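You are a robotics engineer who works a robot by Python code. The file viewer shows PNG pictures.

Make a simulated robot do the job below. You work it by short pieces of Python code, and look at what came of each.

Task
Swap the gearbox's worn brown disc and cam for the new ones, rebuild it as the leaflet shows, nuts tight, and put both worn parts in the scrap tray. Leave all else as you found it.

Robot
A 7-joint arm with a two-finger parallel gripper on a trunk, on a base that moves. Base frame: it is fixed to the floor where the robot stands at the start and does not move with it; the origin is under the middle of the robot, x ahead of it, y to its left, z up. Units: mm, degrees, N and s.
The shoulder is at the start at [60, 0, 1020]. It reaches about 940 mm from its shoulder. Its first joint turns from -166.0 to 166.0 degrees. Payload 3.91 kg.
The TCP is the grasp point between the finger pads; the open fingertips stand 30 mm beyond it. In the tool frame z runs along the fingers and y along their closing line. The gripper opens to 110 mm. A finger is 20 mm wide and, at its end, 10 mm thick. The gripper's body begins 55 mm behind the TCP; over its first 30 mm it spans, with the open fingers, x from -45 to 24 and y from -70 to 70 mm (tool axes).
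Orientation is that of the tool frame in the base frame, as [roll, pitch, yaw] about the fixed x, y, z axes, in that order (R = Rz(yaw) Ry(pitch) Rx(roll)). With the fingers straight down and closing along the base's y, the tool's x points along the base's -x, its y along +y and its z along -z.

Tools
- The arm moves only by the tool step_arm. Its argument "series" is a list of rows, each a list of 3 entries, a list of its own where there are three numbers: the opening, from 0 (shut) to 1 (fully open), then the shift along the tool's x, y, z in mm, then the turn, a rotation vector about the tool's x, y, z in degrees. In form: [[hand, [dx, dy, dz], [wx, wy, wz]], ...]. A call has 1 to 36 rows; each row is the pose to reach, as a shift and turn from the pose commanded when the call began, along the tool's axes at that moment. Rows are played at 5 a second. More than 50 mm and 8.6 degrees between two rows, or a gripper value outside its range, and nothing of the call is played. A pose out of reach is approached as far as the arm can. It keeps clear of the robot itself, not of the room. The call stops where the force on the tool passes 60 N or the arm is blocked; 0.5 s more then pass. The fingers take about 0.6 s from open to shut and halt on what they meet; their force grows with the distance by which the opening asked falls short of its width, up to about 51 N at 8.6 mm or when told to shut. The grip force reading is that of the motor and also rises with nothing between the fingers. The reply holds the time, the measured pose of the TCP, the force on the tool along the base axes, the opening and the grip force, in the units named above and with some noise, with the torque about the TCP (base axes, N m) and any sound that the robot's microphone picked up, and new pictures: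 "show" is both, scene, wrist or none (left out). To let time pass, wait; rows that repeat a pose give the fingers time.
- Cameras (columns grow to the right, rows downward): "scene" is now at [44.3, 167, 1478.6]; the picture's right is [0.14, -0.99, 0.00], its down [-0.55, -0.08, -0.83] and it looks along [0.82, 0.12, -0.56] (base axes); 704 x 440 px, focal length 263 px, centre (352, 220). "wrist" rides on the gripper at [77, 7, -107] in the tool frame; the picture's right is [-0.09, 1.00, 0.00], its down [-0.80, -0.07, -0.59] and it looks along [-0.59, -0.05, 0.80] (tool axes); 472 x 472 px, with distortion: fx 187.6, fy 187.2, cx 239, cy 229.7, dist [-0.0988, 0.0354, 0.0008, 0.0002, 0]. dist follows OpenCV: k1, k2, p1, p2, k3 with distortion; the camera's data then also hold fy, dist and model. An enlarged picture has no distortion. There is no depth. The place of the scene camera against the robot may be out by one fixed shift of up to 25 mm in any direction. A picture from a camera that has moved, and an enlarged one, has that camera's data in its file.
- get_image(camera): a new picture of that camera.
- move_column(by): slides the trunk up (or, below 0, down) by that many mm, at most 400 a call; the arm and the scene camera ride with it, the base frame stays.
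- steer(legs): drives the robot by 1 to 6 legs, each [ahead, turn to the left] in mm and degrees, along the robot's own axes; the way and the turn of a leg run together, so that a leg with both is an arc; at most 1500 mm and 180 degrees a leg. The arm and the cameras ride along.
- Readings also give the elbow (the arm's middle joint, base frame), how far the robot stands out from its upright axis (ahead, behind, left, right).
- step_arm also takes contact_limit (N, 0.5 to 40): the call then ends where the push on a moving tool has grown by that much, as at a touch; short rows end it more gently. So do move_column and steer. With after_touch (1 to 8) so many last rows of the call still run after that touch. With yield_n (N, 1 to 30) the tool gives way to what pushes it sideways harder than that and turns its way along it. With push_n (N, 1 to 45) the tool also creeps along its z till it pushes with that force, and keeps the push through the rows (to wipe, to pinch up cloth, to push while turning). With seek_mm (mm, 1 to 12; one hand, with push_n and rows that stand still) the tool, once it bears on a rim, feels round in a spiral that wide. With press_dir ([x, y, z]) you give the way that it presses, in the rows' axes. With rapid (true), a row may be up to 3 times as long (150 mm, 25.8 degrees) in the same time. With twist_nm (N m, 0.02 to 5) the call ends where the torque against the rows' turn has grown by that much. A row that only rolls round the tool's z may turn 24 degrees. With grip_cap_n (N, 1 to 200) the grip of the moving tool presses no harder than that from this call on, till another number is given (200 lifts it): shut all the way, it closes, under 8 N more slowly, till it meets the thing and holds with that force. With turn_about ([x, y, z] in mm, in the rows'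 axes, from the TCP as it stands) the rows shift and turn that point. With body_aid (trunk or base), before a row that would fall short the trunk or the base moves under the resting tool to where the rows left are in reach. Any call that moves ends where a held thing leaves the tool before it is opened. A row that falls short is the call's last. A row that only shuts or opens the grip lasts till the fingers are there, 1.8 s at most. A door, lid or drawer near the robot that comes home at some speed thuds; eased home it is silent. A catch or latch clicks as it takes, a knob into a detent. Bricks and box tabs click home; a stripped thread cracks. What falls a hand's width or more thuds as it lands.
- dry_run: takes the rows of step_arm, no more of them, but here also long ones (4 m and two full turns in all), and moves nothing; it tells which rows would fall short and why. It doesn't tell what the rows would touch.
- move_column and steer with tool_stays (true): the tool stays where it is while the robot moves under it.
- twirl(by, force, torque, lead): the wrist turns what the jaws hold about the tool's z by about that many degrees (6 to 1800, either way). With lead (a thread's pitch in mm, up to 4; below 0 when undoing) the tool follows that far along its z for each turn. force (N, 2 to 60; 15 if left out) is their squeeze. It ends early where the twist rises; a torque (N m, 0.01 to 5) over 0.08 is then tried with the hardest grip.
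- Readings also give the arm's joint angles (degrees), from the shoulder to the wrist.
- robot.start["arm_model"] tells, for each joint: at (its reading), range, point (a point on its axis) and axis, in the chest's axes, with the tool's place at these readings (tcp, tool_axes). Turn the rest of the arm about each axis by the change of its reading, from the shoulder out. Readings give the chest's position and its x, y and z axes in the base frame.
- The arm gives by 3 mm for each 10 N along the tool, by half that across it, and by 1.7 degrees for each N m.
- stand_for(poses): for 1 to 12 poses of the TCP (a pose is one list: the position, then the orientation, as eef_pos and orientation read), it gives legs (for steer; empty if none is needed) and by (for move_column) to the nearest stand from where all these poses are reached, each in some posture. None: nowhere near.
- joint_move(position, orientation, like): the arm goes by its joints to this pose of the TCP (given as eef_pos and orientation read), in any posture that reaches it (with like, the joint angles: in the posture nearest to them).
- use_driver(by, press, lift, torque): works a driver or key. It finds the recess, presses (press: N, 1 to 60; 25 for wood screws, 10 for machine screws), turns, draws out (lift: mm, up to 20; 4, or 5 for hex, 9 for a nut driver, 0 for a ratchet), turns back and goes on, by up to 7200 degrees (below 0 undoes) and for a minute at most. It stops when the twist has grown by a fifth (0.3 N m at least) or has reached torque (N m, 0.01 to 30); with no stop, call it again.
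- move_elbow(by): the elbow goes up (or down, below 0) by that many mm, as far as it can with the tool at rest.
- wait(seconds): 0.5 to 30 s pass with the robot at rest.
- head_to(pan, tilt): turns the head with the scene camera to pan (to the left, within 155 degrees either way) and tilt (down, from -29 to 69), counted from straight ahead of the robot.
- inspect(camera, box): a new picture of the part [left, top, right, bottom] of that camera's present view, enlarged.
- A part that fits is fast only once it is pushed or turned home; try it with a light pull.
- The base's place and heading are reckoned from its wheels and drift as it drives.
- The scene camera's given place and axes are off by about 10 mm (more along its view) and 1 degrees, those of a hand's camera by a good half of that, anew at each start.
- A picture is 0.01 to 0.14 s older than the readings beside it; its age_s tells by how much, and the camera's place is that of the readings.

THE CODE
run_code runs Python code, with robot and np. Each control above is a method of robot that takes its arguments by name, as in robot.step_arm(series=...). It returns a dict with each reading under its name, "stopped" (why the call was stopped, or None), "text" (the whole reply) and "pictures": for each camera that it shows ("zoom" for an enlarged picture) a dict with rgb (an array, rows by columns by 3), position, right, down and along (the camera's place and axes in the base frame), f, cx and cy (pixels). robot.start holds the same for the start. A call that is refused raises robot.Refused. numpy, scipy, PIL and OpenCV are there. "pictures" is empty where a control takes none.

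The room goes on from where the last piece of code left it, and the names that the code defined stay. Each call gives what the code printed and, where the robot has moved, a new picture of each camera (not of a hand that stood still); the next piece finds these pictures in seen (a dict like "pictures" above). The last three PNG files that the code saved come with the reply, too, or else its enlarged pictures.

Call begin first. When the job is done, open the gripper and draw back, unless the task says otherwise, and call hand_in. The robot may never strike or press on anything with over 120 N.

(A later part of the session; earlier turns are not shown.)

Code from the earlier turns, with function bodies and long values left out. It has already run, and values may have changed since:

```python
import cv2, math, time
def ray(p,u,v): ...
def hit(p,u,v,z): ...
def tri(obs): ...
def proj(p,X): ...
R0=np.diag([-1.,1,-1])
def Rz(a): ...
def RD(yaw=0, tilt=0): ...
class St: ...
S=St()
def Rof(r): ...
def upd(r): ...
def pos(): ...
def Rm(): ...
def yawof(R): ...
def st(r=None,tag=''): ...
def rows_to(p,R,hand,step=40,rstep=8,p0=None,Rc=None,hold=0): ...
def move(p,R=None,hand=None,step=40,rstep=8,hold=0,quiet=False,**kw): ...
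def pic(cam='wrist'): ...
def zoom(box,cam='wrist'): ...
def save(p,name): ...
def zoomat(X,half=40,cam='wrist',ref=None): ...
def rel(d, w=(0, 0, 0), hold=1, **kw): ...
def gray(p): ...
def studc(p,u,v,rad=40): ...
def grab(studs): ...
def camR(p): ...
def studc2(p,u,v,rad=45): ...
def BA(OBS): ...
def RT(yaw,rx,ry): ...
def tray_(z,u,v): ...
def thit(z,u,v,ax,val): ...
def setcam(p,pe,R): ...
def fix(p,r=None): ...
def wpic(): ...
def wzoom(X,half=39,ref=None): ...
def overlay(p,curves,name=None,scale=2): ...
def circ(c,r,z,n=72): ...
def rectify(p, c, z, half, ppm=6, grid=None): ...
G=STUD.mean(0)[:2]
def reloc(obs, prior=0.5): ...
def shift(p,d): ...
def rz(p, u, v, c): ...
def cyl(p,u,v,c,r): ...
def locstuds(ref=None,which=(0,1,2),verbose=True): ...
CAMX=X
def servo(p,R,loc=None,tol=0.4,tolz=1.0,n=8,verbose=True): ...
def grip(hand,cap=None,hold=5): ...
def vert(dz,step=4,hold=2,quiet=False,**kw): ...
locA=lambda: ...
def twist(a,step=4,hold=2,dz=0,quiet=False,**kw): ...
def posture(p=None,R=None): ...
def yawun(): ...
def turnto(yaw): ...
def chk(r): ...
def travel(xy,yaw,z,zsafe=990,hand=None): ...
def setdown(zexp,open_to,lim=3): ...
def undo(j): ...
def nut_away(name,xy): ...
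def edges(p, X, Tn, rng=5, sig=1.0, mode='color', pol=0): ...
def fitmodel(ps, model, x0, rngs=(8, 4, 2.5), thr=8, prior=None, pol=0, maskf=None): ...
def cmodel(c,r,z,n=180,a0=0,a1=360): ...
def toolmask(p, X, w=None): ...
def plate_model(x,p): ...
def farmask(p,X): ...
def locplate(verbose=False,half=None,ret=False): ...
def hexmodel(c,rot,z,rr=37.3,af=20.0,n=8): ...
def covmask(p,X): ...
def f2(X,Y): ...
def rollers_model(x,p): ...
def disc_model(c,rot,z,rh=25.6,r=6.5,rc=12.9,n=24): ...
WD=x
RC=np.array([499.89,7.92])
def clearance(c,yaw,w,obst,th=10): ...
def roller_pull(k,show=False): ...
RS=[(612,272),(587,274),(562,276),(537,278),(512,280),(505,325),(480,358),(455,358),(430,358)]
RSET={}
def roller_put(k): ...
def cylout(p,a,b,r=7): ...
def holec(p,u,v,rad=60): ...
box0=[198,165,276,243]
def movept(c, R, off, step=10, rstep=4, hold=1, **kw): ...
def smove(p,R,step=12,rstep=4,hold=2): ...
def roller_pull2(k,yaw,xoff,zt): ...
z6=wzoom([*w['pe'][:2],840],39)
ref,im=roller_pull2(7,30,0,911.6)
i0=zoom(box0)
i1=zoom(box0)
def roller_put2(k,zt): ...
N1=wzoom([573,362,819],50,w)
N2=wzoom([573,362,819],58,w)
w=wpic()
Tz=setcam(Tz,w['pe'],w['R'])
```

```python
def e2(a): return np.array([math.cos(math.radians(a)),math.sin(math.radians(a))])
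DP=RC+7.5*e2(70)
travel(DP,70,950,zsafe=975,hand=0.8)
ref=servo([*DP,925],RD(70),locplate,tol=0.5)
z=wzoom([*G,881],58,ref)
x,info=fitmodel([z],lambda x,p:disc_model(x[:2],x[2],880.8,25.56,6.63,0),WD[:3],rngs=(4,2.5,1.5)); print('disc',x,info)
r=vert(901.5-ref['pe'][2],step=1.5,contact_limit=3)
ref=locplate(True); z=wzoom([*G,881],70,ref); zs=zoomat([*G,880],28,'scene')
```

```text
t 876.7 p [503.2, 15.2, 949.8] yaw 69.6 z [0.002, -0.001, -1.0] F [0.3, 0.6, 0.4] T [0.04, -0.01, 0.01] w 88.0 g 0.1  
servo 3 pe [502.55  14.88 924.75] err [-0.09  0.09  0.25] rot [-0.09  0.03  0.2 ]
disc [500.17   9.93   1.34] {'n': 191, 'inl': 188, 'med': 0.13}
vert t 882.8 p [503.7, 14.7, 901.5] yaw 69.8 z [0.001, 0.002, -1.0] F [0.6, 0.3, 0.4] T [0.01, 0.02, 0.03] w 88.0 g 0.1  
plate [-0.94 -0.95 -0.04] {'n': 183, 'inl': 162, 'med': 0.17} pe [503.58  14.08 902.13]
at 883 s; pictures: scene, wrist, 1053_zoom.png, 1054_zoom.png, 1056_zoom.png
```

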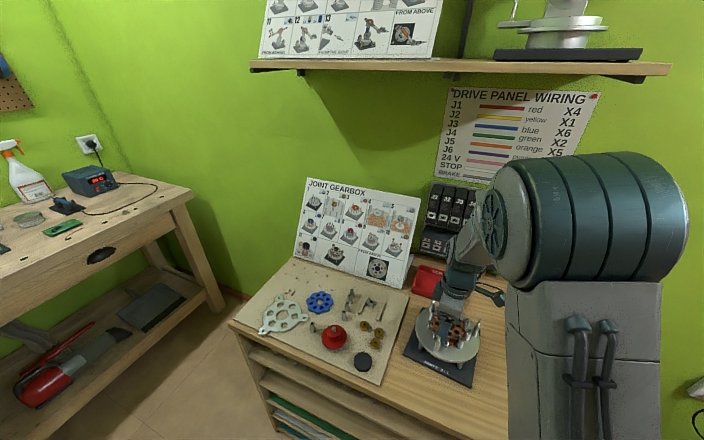

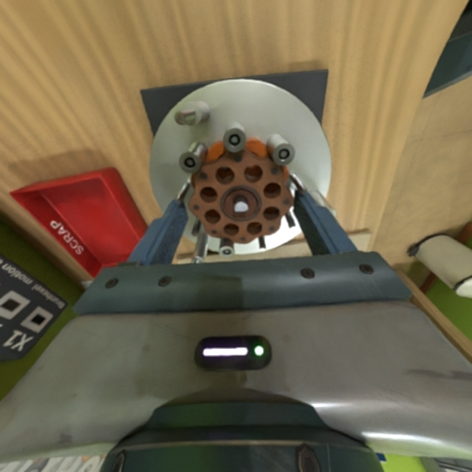

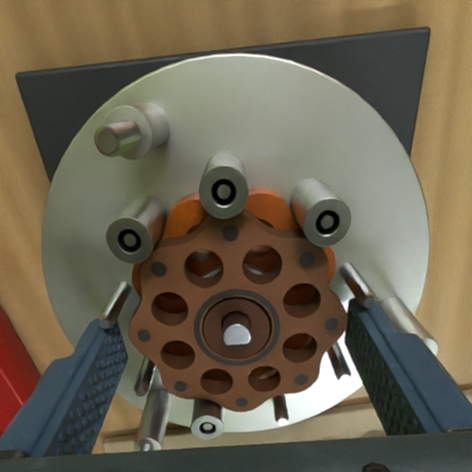

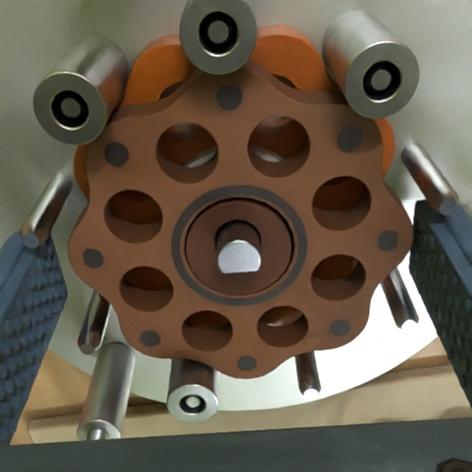

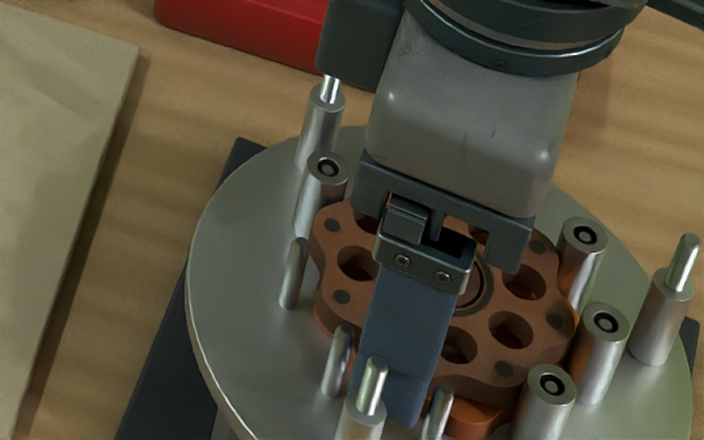

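```python
dc=x[:2]; DP2=RC+6.8*e2(70)+((dc-RC)@e2(160))*e2(160)
ref=servo([*DP2,901.6],RD(69.5),locplate,tol=0.45,tolz=0.7)
r=grip(0,28,7)
ref=locplate(True); z0=wzoom([*G,881],70,ref)
for i in range(4):
    r=vert(5,step=0.8,contact_limit=8)
    if r['stopped']: break
ref=wpic(); z=wzoom([*G,890],70,ref); zs=zoomat([*G,880],28,'scene')
```

```text
servo 6 pe [501.73  14.23 901.65] err [ 0.08  0.23 -0.05] rot [-0.04 -0.09  0.2 ]
grip t 889.0 p [501.2, 14.8, 900.9] yaw 69.3 z [-0.002, -0.001, -1.0] F [-0.6, 0.3, 0.5] T [-0.01, -0.01, 0.03] w 79.4 g 24.7  
plate [-0.29 -0.23  0.47] {'n': 185, 'inl': 164, 'med': 0.2} pe [501.89  14.47 901.54]
vert t 891.0 p [501.5, 14.7, 905.3] yaw 69.3 z [-0.002, -0.001, -1.0] F [0.0, 0.3, 0.0] T [0.01, 0.01, 0.01] w 79.4 g 24.6  
vert t 893.0 p [501.4, 13.3, 911.7] yaw 69.3 z [-0.004, -0.0, -1.0] F [0.3, 0.3, -1.0] T [-0.01, 0.02, 0.0] w 79.4 g 25.4  
vert t 895.0 p [503.8, 14.9, 915.7] yaw 69.3 z [-0.002, -0.001, -1.0] F [0.1, -0.3, -0.1] T [0.01, 0.02, 0.0] w 79.4 g 25.5  
vert t 897.0 p [500.5, 16.2, 919.5] yaw 69.3 z [-0.004, -0.0, -1.0] F [0.3, 0.3, -0.5] T [0.03, 0.0, 0.04] w 79.4 g 25.4
at 897 s; pictures: scene, wrist, 1081_zoom.png, 1087_zoom.png, 1089_zoom.png
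```

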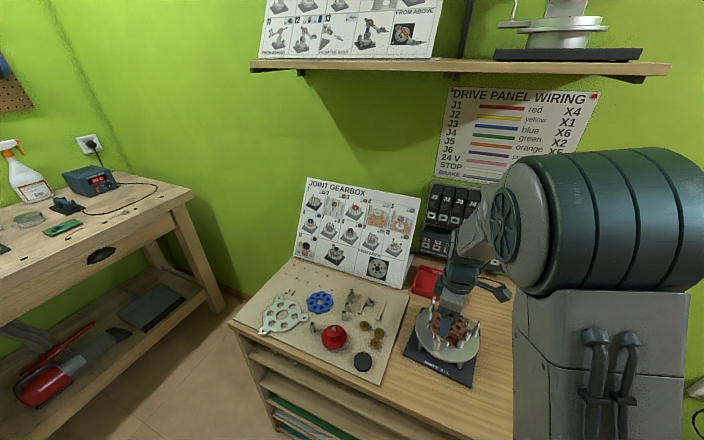

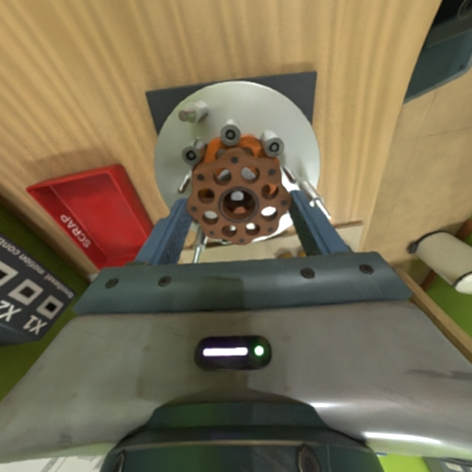

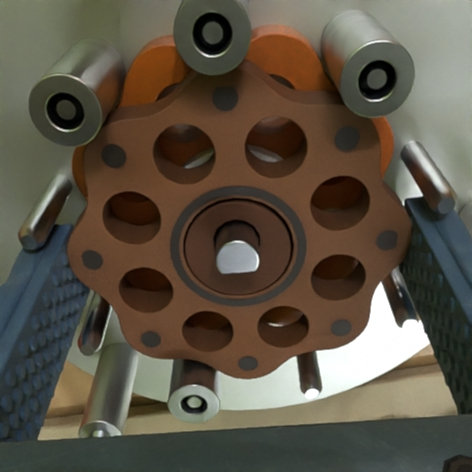

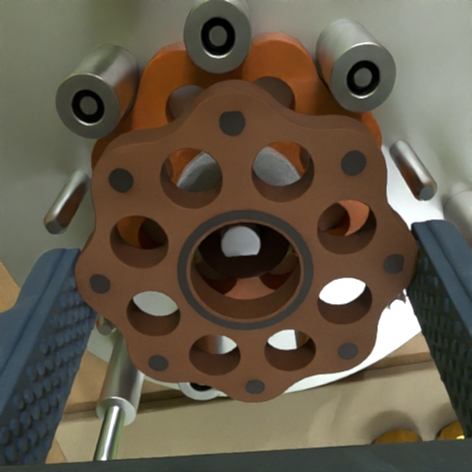

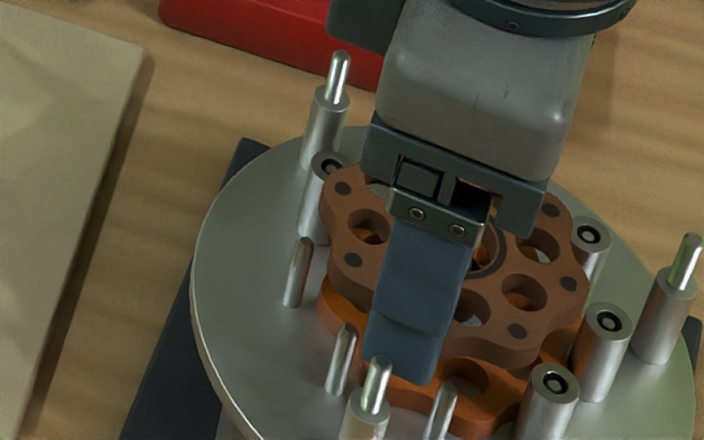

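```python
WDheld=z
p=pos(); smove([p[0],p[1],962],Rm(),step=5)
smove([620,-135,962],RD(0),step=12)
smove([620,-135,842],RD(0),step=10)
r=vert(-16,step=0.8,contact_limit=3)
w=wpic(); WDset=w; print(w['pe'])
grip(0.78,hold=3); grip(0.88,hold=2)
chk(vert(40,step=8))
travel([560,8],0,960,zsafe=965,hand=0.9)
ref=locplate(True); Q1=wzoom([*G,870],62,ref)
save(rectify(Q1,G,867,56,8,10),'top.png')
```

```text
t 899.3 p [501.7, 15.4, 964.1] yaw 69.3 z [-0.002, -0.001, -1.0] F [-0.1, -0.6, -0.9] T [0.03, -0.06, 0.02] w 79.4 g 25.2  
 t 903.4 p [621.2, -135.9, 960.6] yaw 0.2 z [-0.002, 0.002, -1.0] F [-0.5, -0.6, -0.2] T [-0.01, 0.01, -0.02] w 79.4 g 24.7  
 t 906.3 p [620.2, -135.9, 843.1] yaw 0.2 z [-0.002, 0.002, -1.0] F [0.3, -0.6, 0.1] T [0.01, -0.02, -0.02] w 79.4 g 25.0  
vert t 910.5 p [620.0, -135.0, 829.9] yaw 0.2 z [-0.002, -0.0, -1.0] F [-0.6, -1.1, 0.7] T [-0.05, 0.01, 0.04] w 79.4 g 25.3 STOP:stopped in row 18: the force on the tool changed by as much as was asked; the commanded pose now lies on the row's line, as far along as the tool got 
[ 620.51 -134.86  829.98]
grip t 911.7 p [619.5, -134.9, 829.9] yaw 0.2 z [-0.0, 0.0, -1.0] F [-0.4, 0.1, -0.2] T [-0.03, 0.02, 0.02] w 85.6 g 0.1  
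grip t 912.5 p [619.5, -134.8, 829.9] yaw 0.2 z [-0.002, -0.0, -1.0] F [0.8, -0.6, -0.4] T [-0.01, 0.02, 0.02] w 96.5 g 0.0  
vert t 914.0 p [618.7, -135.0, 870.1] yaw 0.2 z [-0.002, -0.0, -1.0] F [0.7, 0.0, -0.3] T [0.0, 0.0, 0.03] w 96.5 g 0.0  
 t 917.8 p [559.2, 9.9, 959.6] yaw 0.1 z [-0.002, -0.0, -1.0] F [-0.8, -1.0, -0.6] T [0.01, 0.0, 0.0] w 98.9 g 0.0  
plate [-0.32 -0.03  0.35] {'n': 212, 'inl': 189, 'med': 0.19} pe [560.28   9.8  959.63]
at 918 s; pictures: scene, wrist, top.png
```

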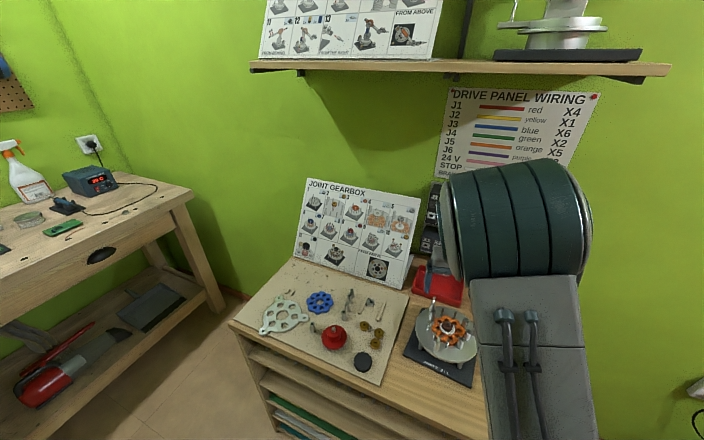

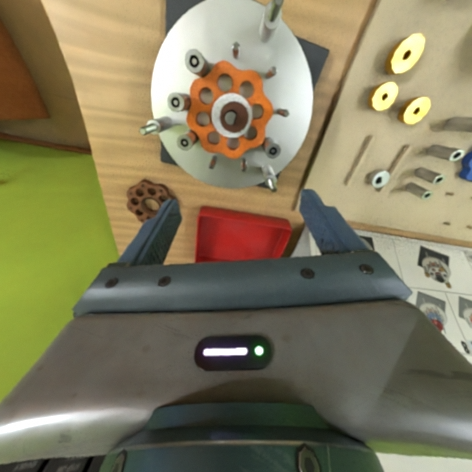

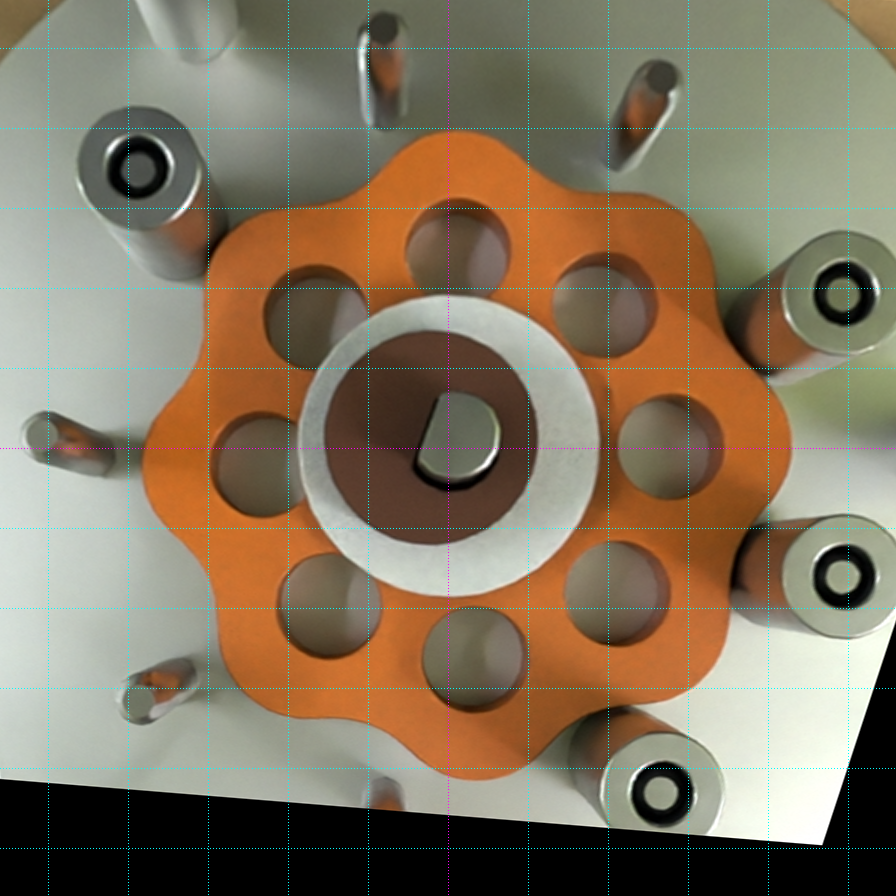

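```python
def dmodel(c,ang,z,r,f,n=40):
    # D outline: circle radius r with a flat at distance f, flat normal at angle ang
    h=math.degrees(math.acos(f/r)); X,N=cmodel(c,r,z,n,ang+h+8,ang+360-h-4)
    nn=np.r_[e2(ang),0]; tt=np.r_[e2(ang+90),0]; L=math.sqrt(r*r-f*f)-0.6
    Xf=np.array([c[0],c[1],z])+f*nn+np.linspace(-L,L,16)[:,None]*tt
    return np.vstack([X,Xf]),np.vstack([N,np.tile(nn,(16,1))])
def dline(c,ang,z,r,f):
    h=math.degrees(math.acos(f/r)); a=np.radians(np.linspace(ang+h,ang+360-h,40)); X=np.c_[c[0]+r*np.cos(a),c[1]+r*np.sin(a),np.full(40,z)]
    return np.vstack([X,X[:1]])
Q2=wzoom([*G,885],39,ref)
CY=37
cc=RC+2.5*e2(70)
chk(move([*cc,945],RD(CY),hand=0.32,hold=2))
ref=servo([*cc,925],RD(CY),locplate,tol=0.5); Q3=wzoom([*G,885],39,ref)
xs,info=fitmodel([Q2,Q3],lambda x,p:dmodel(x[:2],x[2],x[3],x[4],x[5]),[*RC,70,889.3,5,3],rngs=(6,4,2.5),thr=3); print('shaft',xs,info)
xc,info=fitmodel([Q2,Q3],lambda x,p:cmodel(x[:2],x[2],x[3],90),[*cc,12.4,880.6],rngs=(6,4,2.5),thr=3); print('cam',xc,info)
xo,info=fitmodel([Q1,S.pz],lambda x,p:disc_model(x[:2],x[2],x[3],25.56,6.6,0),[G[0]-.9,G[1]-2.3,2.5,867],rngs=(4,2.5,1.5),maskf=lambda p,X:(np.linalg.norm(X[:,:2]-G,axis=1)>21)&toolmask(p,X,35 if p is S.pz else 99)); print('orange',xo,info)
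save(np.hstack([overlay(q,[dline(xs[:2],xs[2],xs[3],xs[4],xs[5]),circ(xc[:2],xc[2],xc[3])]) for q in (Q2,Q3)]),'ov.png')
```

```text
t 919.7 p [502.5, 9.7, 944.9] yaw 37.1 z [0.0, -0.0, -1.0] F [-0.2, -0.1, 0.9] T [-0.01, -0.02, -0.01] w 53.7 g 0.0  
servo 4 pe [500.39   9.92 925.77] err [ 0.35  0.35 -0.77] rot [ 0.   0.  -0.1]
Traceback (most recent call last):
  File "code35", line 32, in fitmodel
    s=least_squares(res,x,loss='cauchy',f_scale=max(0.4,rng/6)); x=s.x
  File "code35", line 29, in res
    o=[((proj(p,model(y,p)[0])-e)*n).sum(1)[m] for p,e,n,m in D]
                ~~~~~^^^^^
  File "code64", line 16, in <lambda>
    xs,info=fitmodel([Q2,Q3],lambda x,p:dmodel(x[:2],x[2],x[3],x[4],x[5]),[*RC,70,889.3,5,3],rngs=(6,4,2.5),thr=3); print('shaft',xs,info)
                                        ~~~~~~^^^^^^^^^^^^^^^^^^^^^^^^^^^
  File "code64", line 4, in dmodel
    h=math.degrees(math.acos(f/r)); X,N=cmodel(c,r,z,n,ang+h+8,ang+360-h-4)
                   ~~~~~~~~~^^^^^
ValueError: math domain error
at 923 s; pictures: scene, wrist, 1119_zoom.png, 1122_zoom.png, 1123_zoom.png
```

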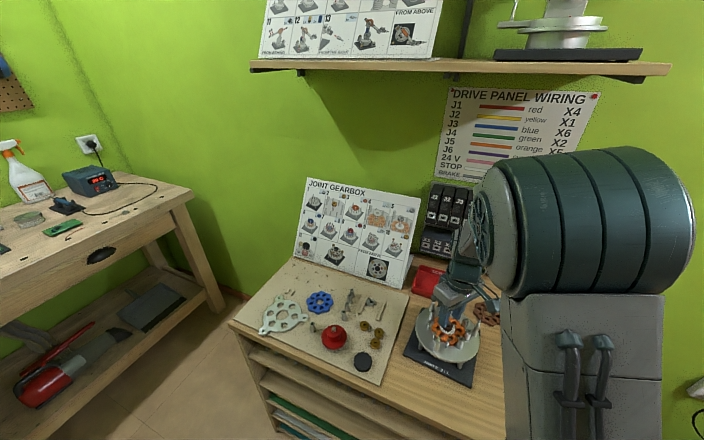

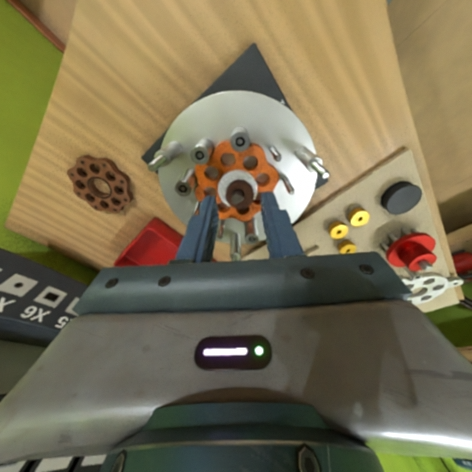

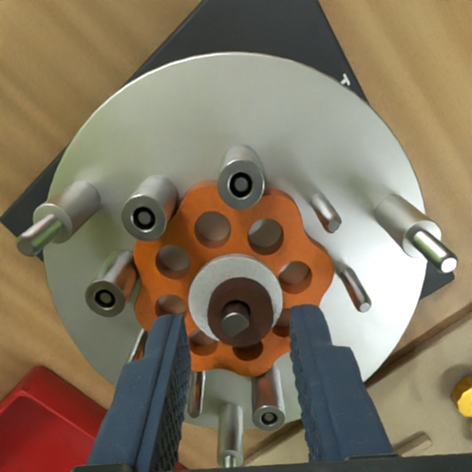

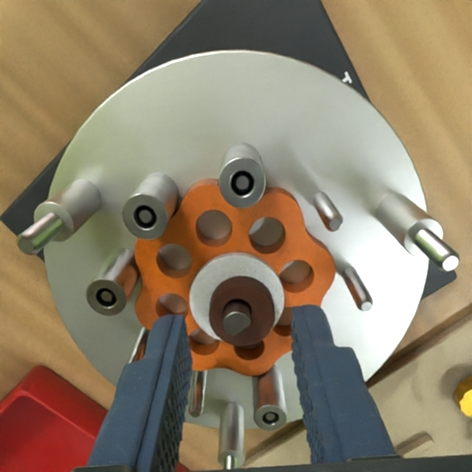

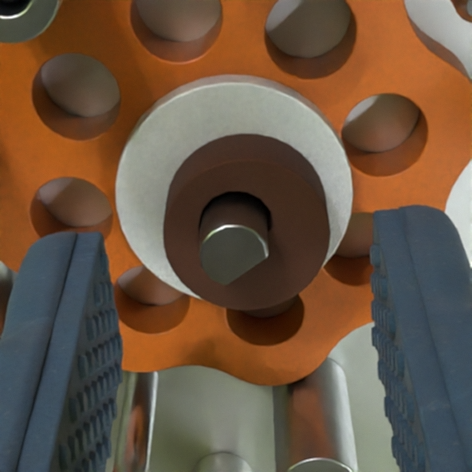

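```python
def dmodel(c,ang,z,r,f,n=40):
    X,N=cmodel(c,r,z,n,ang+62,ang+302)
    nn=np.r_[e2(ang),0]; tt=np.r_[e2(ang+90),0]
    Xf=np.array([c[0],c[1],z])+f*nn+np.linspace(-3.2,3.2,20)[:,None]*tt
    return np.vstack([X,Xf]),np.vstack([N,np.tile(nn,(20,1))])
xs,info=fitmodel([Q2,Q3],lambda x,p:dmodel(x[:2],x[2],x[3],x[4],x[5]),[*RC,70,889.3,5,3],rngs=(5,3,2.5),thr=3,prior=[.3,.3,3,.5,.1,.1]); print('shaft',xs,info)
def farside(c):
    def m(p,X):
        N=X[:,:2]-c; N/=np.linalg.norm(N,axis=1)[:,None]; return ((X[:,:2]-p['position'][:2])*N).sum(1)>0
    return m
xc,info=fitmodel([Q2,Q3],lambda x,p:cmodel(x[:2],x[2],x[3],90),[*cc,12.4,880.6],rngs=(6,4,2.5),thr=3,maskf=farside(cc),prior=[1,1,1,1]); print('cam',xc,info)
xo,info=fitmodel([Q1,S.pz],lambda x,p:disc_model(x[:2],x[2],x[3],25.56,6.6,0),[G[0]-.9,G[1]-2.3,2.5,867],rngs=(4,2.5,1.5),maskf=lambda p,X:(np.linalg.norm(X[:,:2]-G,axis=1)>21)&toolmask(p,X,35 if p is S.pz else 99)); print('orange',xo,info)
save(np.hstack([overlay(q,[dline(xs[:2],xs[2],xs[3],xs[4],xs[5]),circ(xc[:2],xc[2],xc[3]),(circ(xc[:2],xc[2],xc[3]-10),(0,255,255))]) for q in (Q2,Q3)]),'ov.png')
```

```text
shaft [499.76   7.95  69.76 889.71   4.84   3.1 ] {'n': 125, 'inl': 103, 'med': 0.17}
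cam [500.21  10.47  12.48 880.52] {'n': 125, 'inl': 122, 'med': 0.11}
orange [498.94   5.62   2.49 866.76] {'n': 272, 'inl': 257, 'med': 0.24}
at 923 s; pictures: ov.png
```

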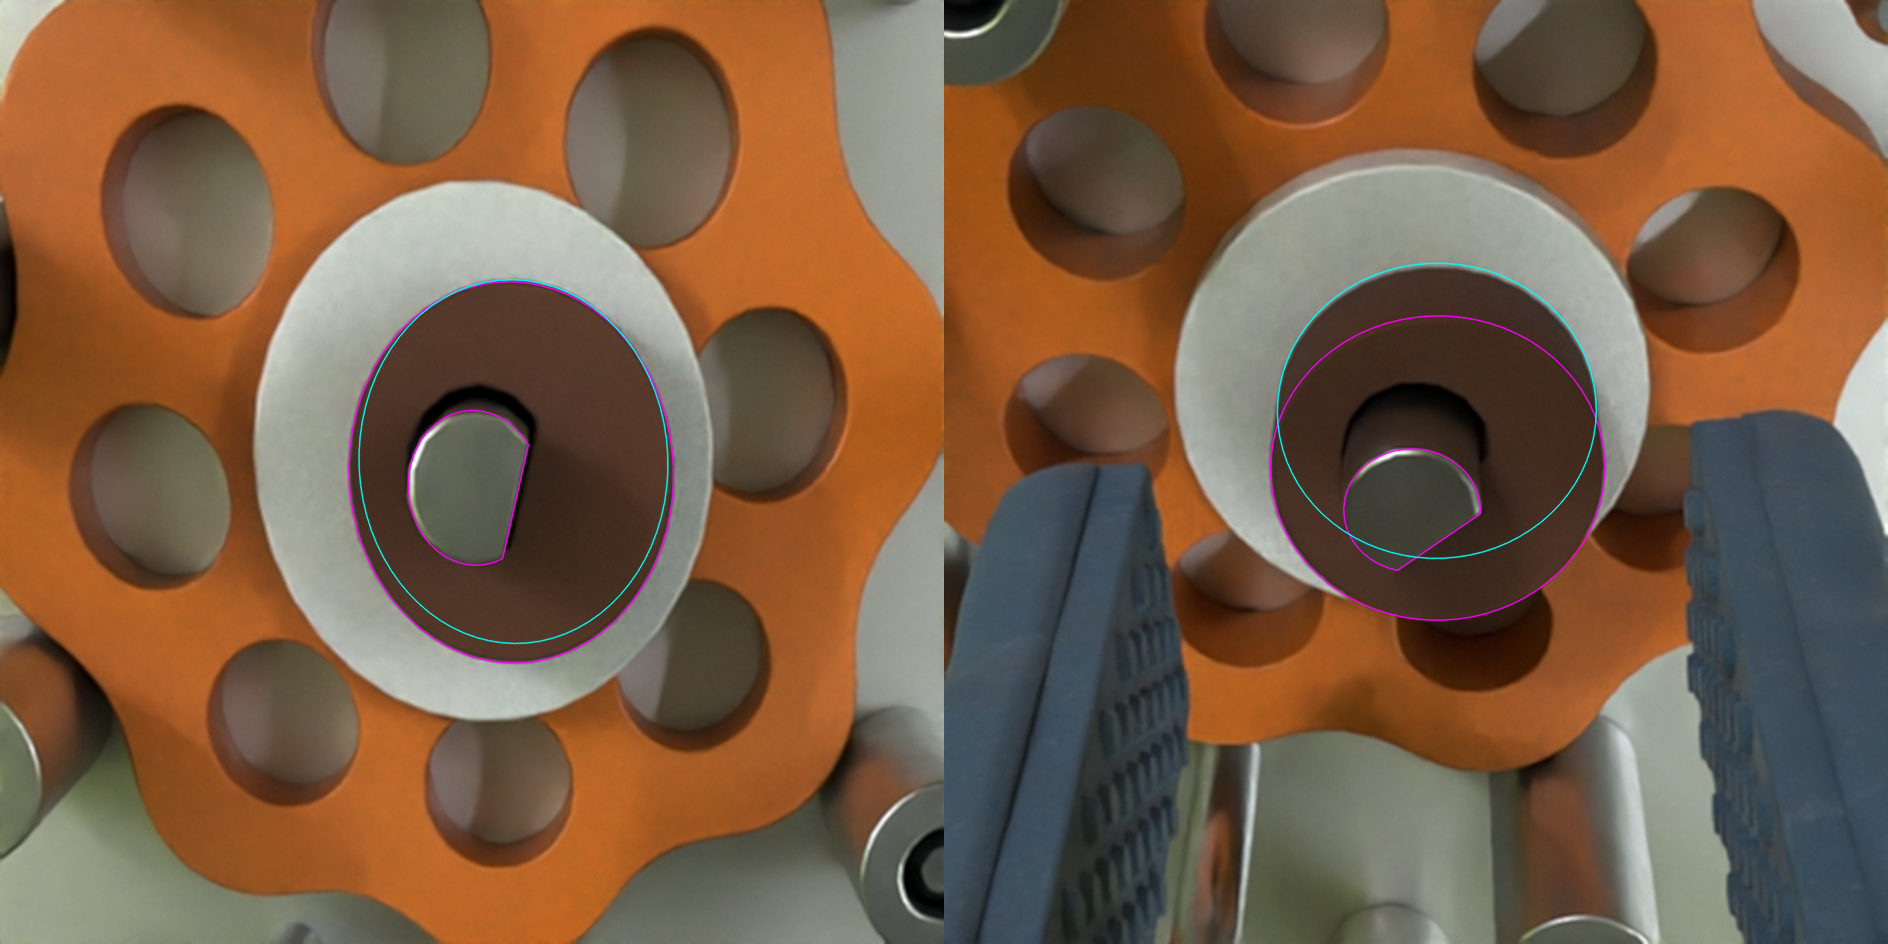

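```python
SH=np.array([499.8,7.95]); SHA=69.8; SHZ=889.6
cc=xc[:2].copy()
chk(vert(902.3-ref['pe'][2],step=2,contact_limit=3))
ref=servo([*cc,902.2],RD(CY),locplate,tol=0.4,tolz=0.7)
r=grip(0,28,7)
ref=locplate(True); WC_ref=ref; WCz=setcam(zoom(box0),ref['pe'],ref['R'])
for i in range(5):
    r=chk(vert(5,step=0.8,contact_limit=8))
ref=locplate(True); WCz2=setcam(zoom(box0),ref['pe'],ref['R'])
save(np.hstack([WCz['rgb'],WCz2['rgb']]),'wc.png')
```

```text
vert t 926.1 p [500.4, 9.0, 903.6] yaw 37.1 z [0.0, -0.0, -1.0] F [0.1, -0.1, -0.2] T [-0.01, 0.02, -0.01] w 35.0 g 0.0  
servo 3 pe [499.85  10.33 901.89] err [0.35 0.14 0.31] rot [ 0.   0.  -0.1]
grip t 930.4 p [499.1, 9.4, 902.3] yaw 37.1 z [0.0, -0.0, -1.0] F [0.0, -0.2, -0.5] T [-0.01, 0.02, -0.01] w 23.8 g 25.7  
plate [ 0.2  -0.02  0.12] {'n': 175, 'inl': 143, 'med': 0.2} pe [499.94  10.44 901.86]
vert t 932.4 p [499.8, 10.4, 906.7] yaw 37.0 z [-0.003, -0.002, -1.0] F [-1.2, -1.2, 0.0] T [0.0, 0.05, -0.01] w 23.8 g 25.6  
vert t 934.4 p [500.4, 10.5, 910.7] yaw 37.1 z [0.001, -0.001, -1.0] F [-2.2, -2.0, -0.4] T [-0.04, 0.08, 0.0] w 23.8 g 25.8  
vert t 936.4 p [500.9, 10.9, 917.3] yaw 37.1 z [0.002, -0.0, -1.0] F [0.1, -0.1, -0.9] T [0.0, 0.01, 0.0] w 23.8 g 25.5  
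vert t 938.4 p [499.4, 9.8, 920.5] yaw 37.1 z [0.002, -0.0, -1.0] F [-0.4, -0.7, -0.4] T [-0.01, 0.01, 0.0] w 23.8 g 25.6  
vert t 940.7 p [500.8, 11.1, 926.4] yaw 37.1 z [0.002, -0.0, -1.0] F [-0.1, 0.0, 0.3] T [-0.04, 0.03, 0.03] w 23.8 g 25.2  
plate [-1.33 -0.05  0.31] {'n': 172, 'inl': 139, 'med': 0.19} pe [499.89  11.09 927.03]
at 941 s; pictures: scene, wrist, wc.png
```

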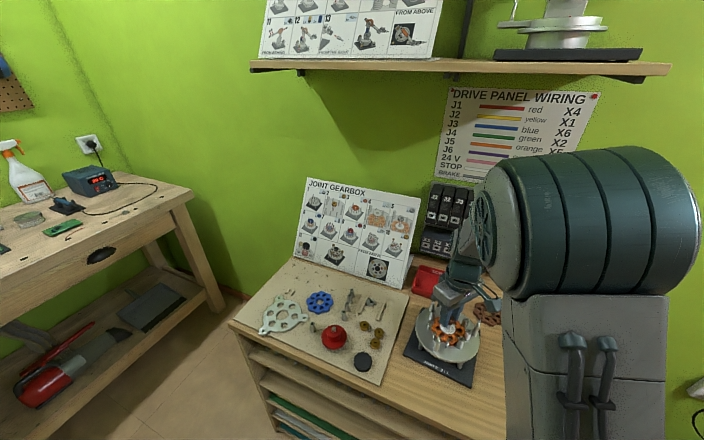

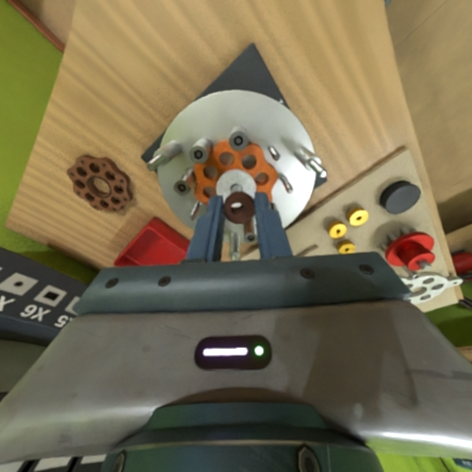

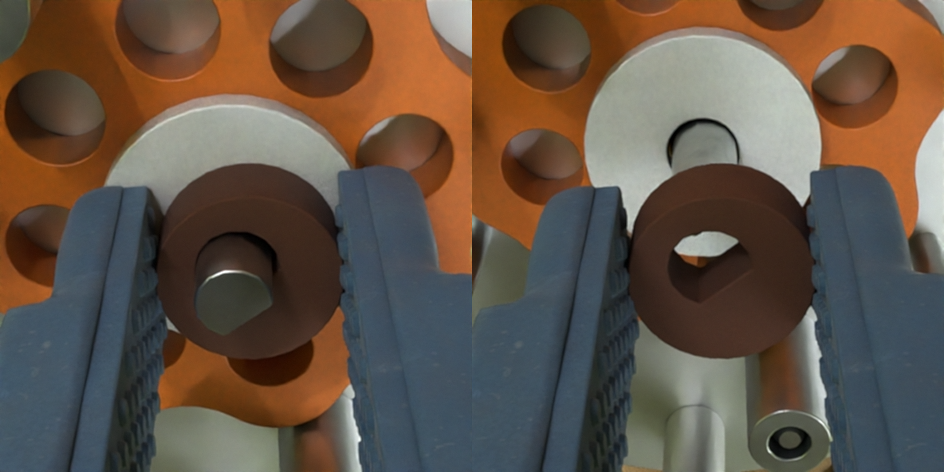

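```python
p=pos(); smove([p[0],p[1],962],Rm(),step=6)
smove([548,-148,962],RD(0),step=12)
smove([548,-148,842],RD(0),step=10)
r=vert(-16,step=0.8,contact_limit=3)
w=wpic(); WCset=w; print(w['pe'])
grip(0.27,hold=3); grip(0.36,hold=2)
chk(vert(40,step=8))
travel([560,8],0,965,zsafe=965,hand=0.9)
ref=locplate(True); Q4=wzoom([*G,885],39,ref)
xs,info=fitmodel([Q4],lambda x,p:dmodel(x[:2],x[2],889.7,4.85,3.1),[*SH,SHA],rngs=(5,3,2.5),thr=3); print('shaft',xs,info)
travel(CAMX[:2],76,880,zsafe=965,hand=0.34)
w=wpic(); K1=wzoom(CAMX,39,w)
save(np.hstack([overlay(Q4,[dline(xs[:2],xs[2],889.7,4.85,3.1)]),overlay(K1,[circ(CAMX,12.5,818.2)])]),'ov.png')
```

```text
t 942.4 p [501.1, 11.1, 961.8] yaw 37.1 z [0.002, -0.0, -1.0] F [0.2, 0.3, -0.3] T [0.0, -0.03, -0.03] w 23.8 g 25.4  
 t 945.7 p [548.0, -149.2, 961.5] yaw -0.1 z [-0.003, -0.003, -1.0] F [0.5, 0.2, 0.2] T [0.02, -0.01, 0.01] w 23.8 g 25.9  
 t 948.6 p [546.8, -145.1, 842.8] yaw 0.1 z [0.002, 0.0, -1.0] F [0.1, -0.1, 0.2] T [0.01, 0.0, 0.01] w 23.8 g 25.5  
vert t 952.9 p [548.6, -146.3, 830.3] yaw 0.1 z [0.002, 0.0, -1.0] F [-0.2, -1.4, 1.1] T [0.0, 0.01, -0.01] w 23.8 g 25.2 STOP:stopped in row 19: the force on the tool changed by as much as was asked; the commanded pose now lies on the row's line, as far along as the tool got 
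[ 548.79 -145.92  830.77]
grip t 954.1 p [548.7, -146.2, 830.3] yaw 0.1 z [-0.0, 0.0, -1.0] F [-0.4, 0.2, 0.0] T [0.02, 0.01, -0.01] w 29.5 g 0.1  
grip t 954.9 p [548.7, -146.1, 830.3] yaw 0.1 z [-0.0, 0.0, -1.0] F [-0.7, 0.6, 0.0] T [0.01, 0.03, 0.0] w 39.6 g 0.1  
vert t 956.4 p [547.0, -146.1, 872.0] yaw 0.1 z [-0.0, 0.0, -1.0] F [0.4, -0.1, -0.1] T [0.0, 0.0, 0.0] w 39.6 g 0.1  
 t 959.8 p [559.4, 6.7, 963.1] yaw -0.1 z [0.002, 0.002, -1.0] F [-0.2, 1.0, -0.3] T [-0.01, 0.03, 0.02] w 98.6 g 0.0  
plate [1.09 0.39 1.13] {'n': 210, 'inl': 189, 'med': 0.19} pe [561.47   7.27 964.44]
shaft [499.87   7.94  69.7 ] {'n': 49, 'inl': 44, 'med': 0.13}
 t 964.4 p [594.3, 211.9, 877.2] yaw 76.1 z [-0.005, -0.004, -1.0] F [-0.5, 0.3, 0.6] T [-0.02, -0.01, -0.02] w 37.1 g 0.1
at 964 s; pictures: scene, wrist, ov.png
```

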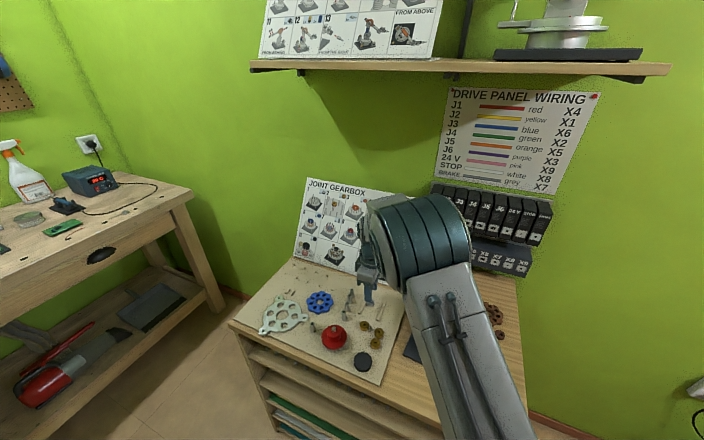

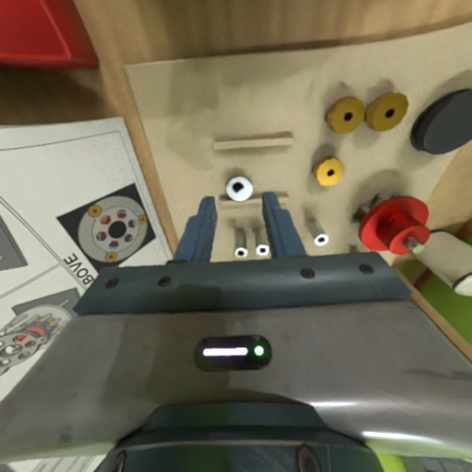

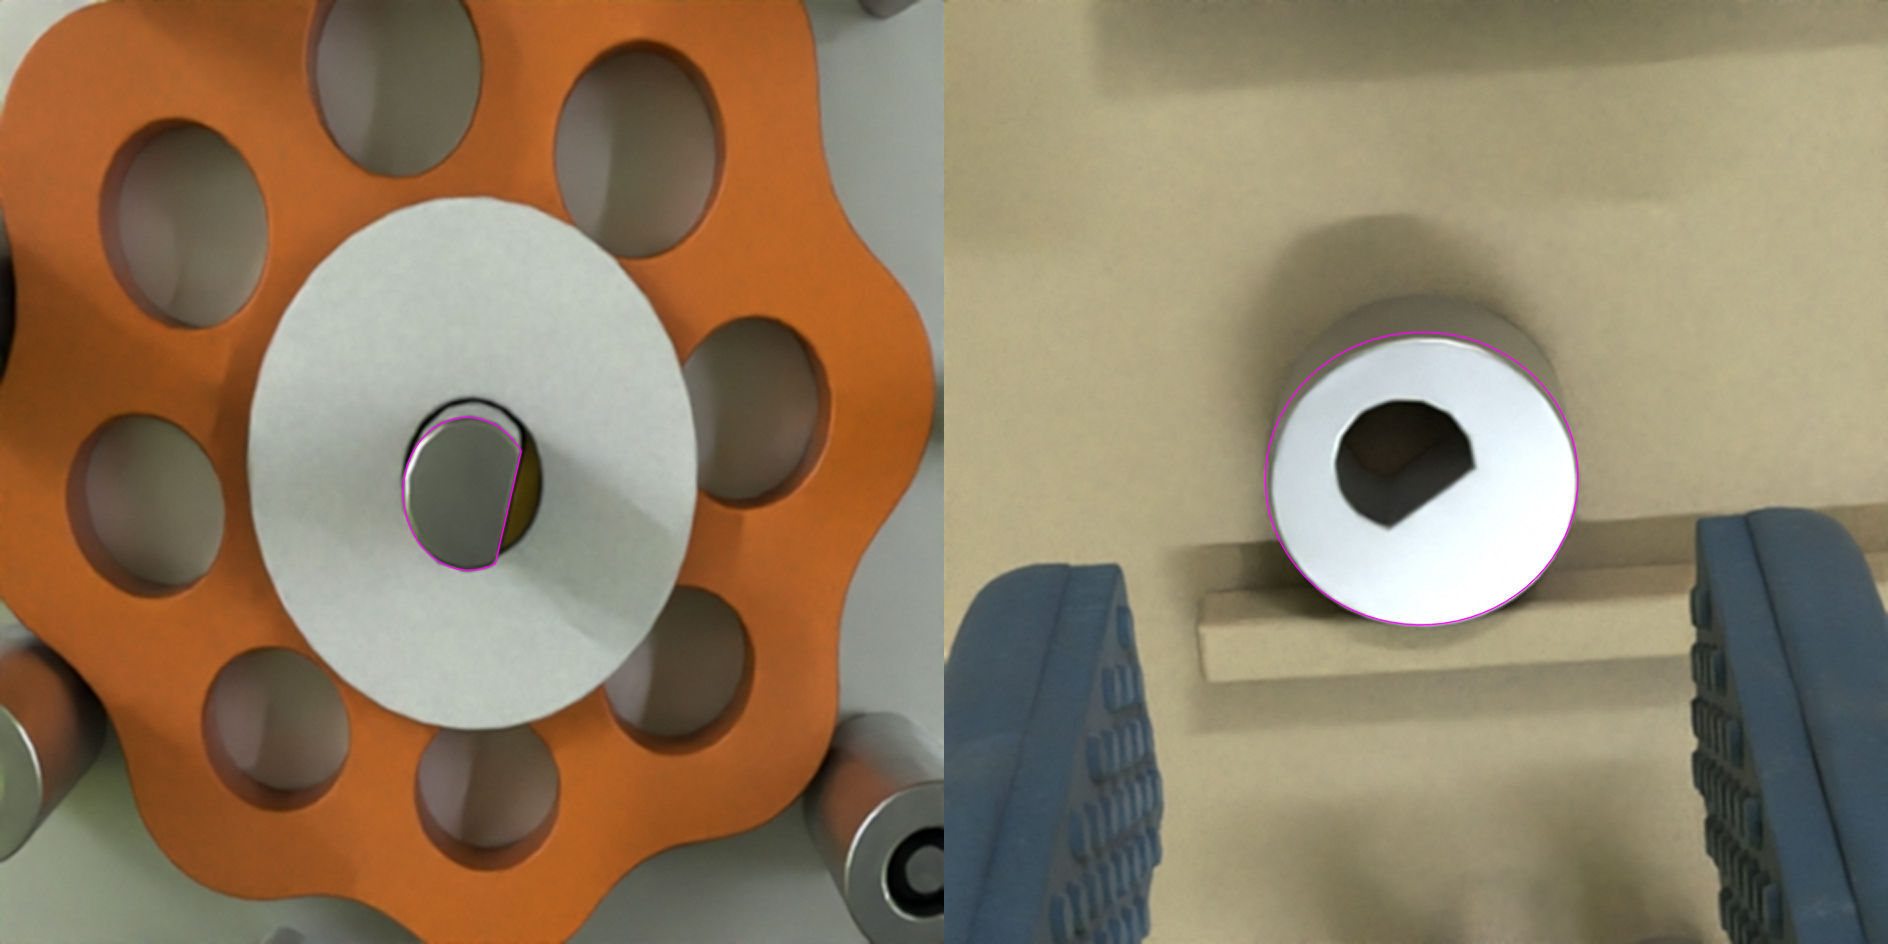

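```python
def locobj(model,Xc,half=39,maskf=None,rngs=(9,5,2.5),thr=6,prior=(1.2,1.2,0.5)):
    def loc():
        ref=wpic(); z=wzoom(Xc,half,ref)
        def m(x,p):
            X,N=model(p); return X-x,N
        mk=(lambda p,X:toolmask(p,X)&maskf(p,X)) if maskf else toolmask
        x,info=fitmodel([z],m,[0,0,0],maskf=mk,prior=prior,rngs=rngs,thr=thr); S.pinfo=(x.round(2),info); S.pz=shift(z,x)
        return shift(ref,x)
    return loc
def cam_model(c,ang,z,ro=12.4,rh=5.35,f=3.5,e=2.5):
    X,N=cmodel(c,ro,z,72); X2,N2=dmodel(np.array(c)-e*e2(ang),ang,z,rh,f); return np.vstack([X,X2]),np.vstack([N,N2])
x,info=fitmodel([K1],lambda x,p:cam_model(x[:2],x[2],818,*x[3:]),[*CAMX[:2],109,12.4,5.35,3.5,2.5],rngs=(7,4,2.5)); print(x,info); NC=x
locC=locobj(lambda p:cam_model(NC[:2],NC[2],818,*NC[3:]),np.r_[NC[:2],818])
tgt=NC[:2]-0.3*e2(76)
chk(move([*tgt,858],RD(76),hold=2,quiet=True))
ref=servo([*tgt,853],RD(76),locC,tol=0.5); print(S.pinfo)
r=vert(839.5-ref['pe'][2],step=1.2,contact_limit=3)
ref=locC(); print(ref['pe'],S.pinfo)
```

```text
[595.15 212.03 108.45  12.15   5.53   3.57   2.52] {'n': 132, 'inl': 122, 'med': 0.16}
servo 2 pe [595.28 211.58 852.77] err [-0.21  0.15  0.23] rot [-0.32 -0.02 -0.1 ]
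(array([-1.18,  0.26,  0.82]), {'n': 134, 'inl': 125, 'med': 0.23})
vert t 969.4 p [594.3, 210.4, 839.2] yaw 76.1 z [-0.0, 0.006, -1.0] F [1.1, 1.2, 0.0] T [0.03, 0.01, 0.0] w 37.1 g 0.0  
[595.18 211.42 839.12] (array([ 0.21,  0.54, -0.28]), {'n': 133, 'inl': 122, 'med': 0.3})
at 969 s; pictures: scene, wrist, 1175_zoom.png, 1178_zoom.png, 1181_zoom.png
```

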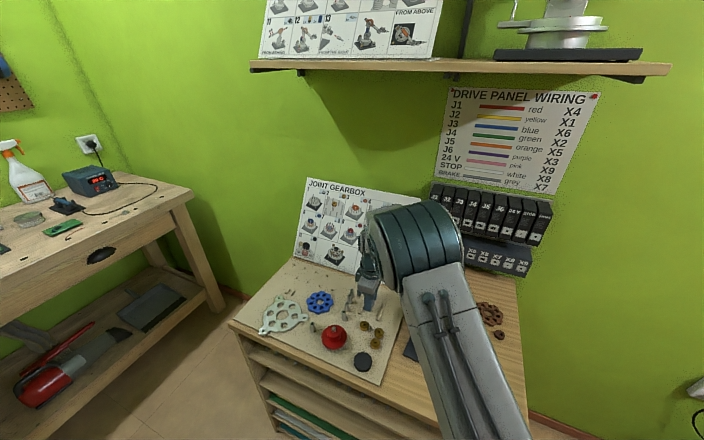

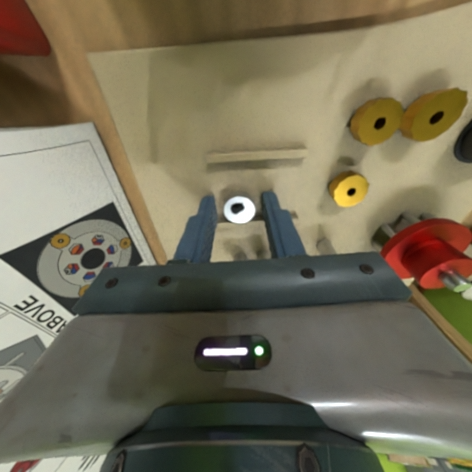

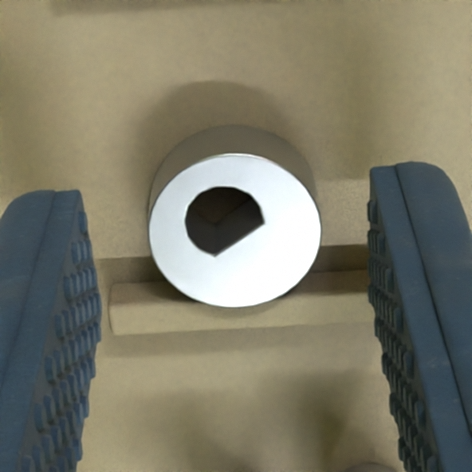

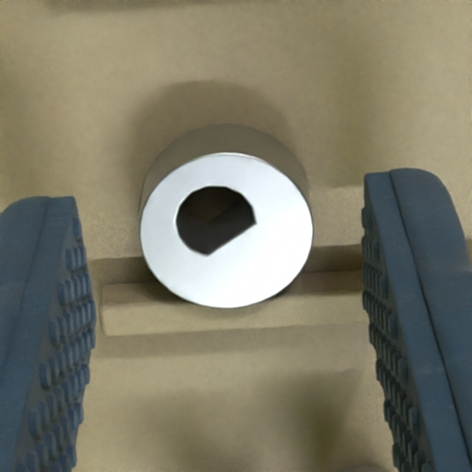

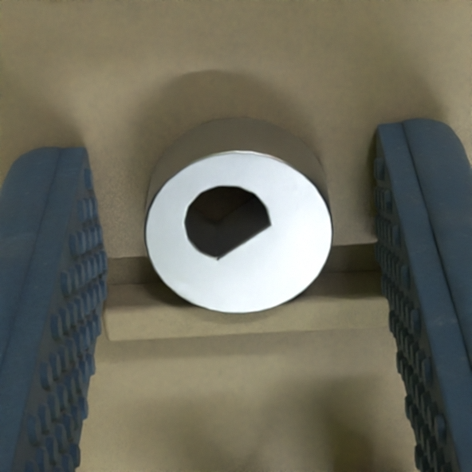

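```python
r=grip(0,28,7)
chk(vert(14,step=1.5,contact_limit=6))
p=pos(); smove([p[0],p[1],962],Rm(),step=8)
smove([*(SH+2.5*e2(SHA)),962],RD(37.3),step=12)
def handcam(box=None): return setcam(zoom(box or box0),np.zeros(3),R0)
h=handcam()
# reference: worn cam, seated, in the same hand frame
hw=setcam(WCz,np.zeros(3),R0)
xw,info=fitmodel([hw],lambda x,p:cmodel(x[:2],12.48,x[2],90),[0,0,-21.3],rngs=(6,4,2.5),thr=3,maskf=lambda p,X:X[:,0]>-2,prior=[2,2,0.01]); print('worn',xw,info)
print(' predicted shaft in hand',Rz(-yawof(WC_ref['R']))[:2,:2]@(SH-WC_ref['pe'][:2]))
x,info=fitmodel([h],lambda x,p:cam_model(x[:2],x[2],x[3],12.3,5.45,3.55,2.52),[0,0,32.4,-21.1],rngs=(7,4,2.5),thr=4,prior=[2,2,10,0.05]); print(x,info); HC=x
xh,info=fitmodel([h],lambda x,p:dmodel(x[:2],x[2],HC[3],x[3],x[4]),[*(HC[:2]-2.52*e2(HC[2])),HC[2],5.45,3.55],rngs=(4,2.5),thr=4); print('hole',xh,info)
save(np.hstack([overlay(h,[circ(HC[:2],12.3,HC[3]),dline(xh[:2],xh[2],HC[3],xh[3],xh[4]),(circ(HC[:2],12.5,HC[3]-10),(0,255,255))]),overlay(hw,[circ(xw[:2],12.48,xw[2]),(circ(xw[:2],12.5,xw[2]-10),(0,255,255))])]),'ov.png')
```

```text
grip t 971.6 p [594.5, 210.7, 838.9] yaw 75.8 z [0.001, 0.005, -1.0] F [0.8, -0.6, -0.6] T [0.01, -0.01, 0.02] w 23.9 g 25.0  
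vert t 974.2 p [593.6, 211.2, 852.8] yaw 75.8 z [0.001, 0.005, -1.0] F [0.0, 0.2, -0.8] T [0.01, 0.0, 0.0] w 23.9 g 24.9  
 t 977.5 p [595.7, 211.6, 963.1] yaw 75.8 z [0.001, 0.005, -1.0] F [0.5, 0.1, -1.4] T [0.02, -0.01, 0.01] w 23.9 g 24.3  
 t 981.8 p [499.3, 9.4, 961.3] yaw 37.4 z [0.0, -0.0, -1.0] F [0.2, 0.0, -1.1] T [-0.01, -0.02, -0.01] w 23.9 g 24.7  
worn [  0.77   0.01 -21.3 ] {'n': 50, 'inl': 42, 'med': 0.35}
 predicted shaft in hand [-1.61 -1.9 ]
[  0.34  -0.07  30.66 -21.11] {'n': 131, 'inl': 71, 'med': 0.64}
hole [-1.79 -1.39 32.46  5.49  3.39] {'n': 55, 'inl': 44, 'med': 0.18}
at 982 s; pictures: scene, wrist, ov.png
```

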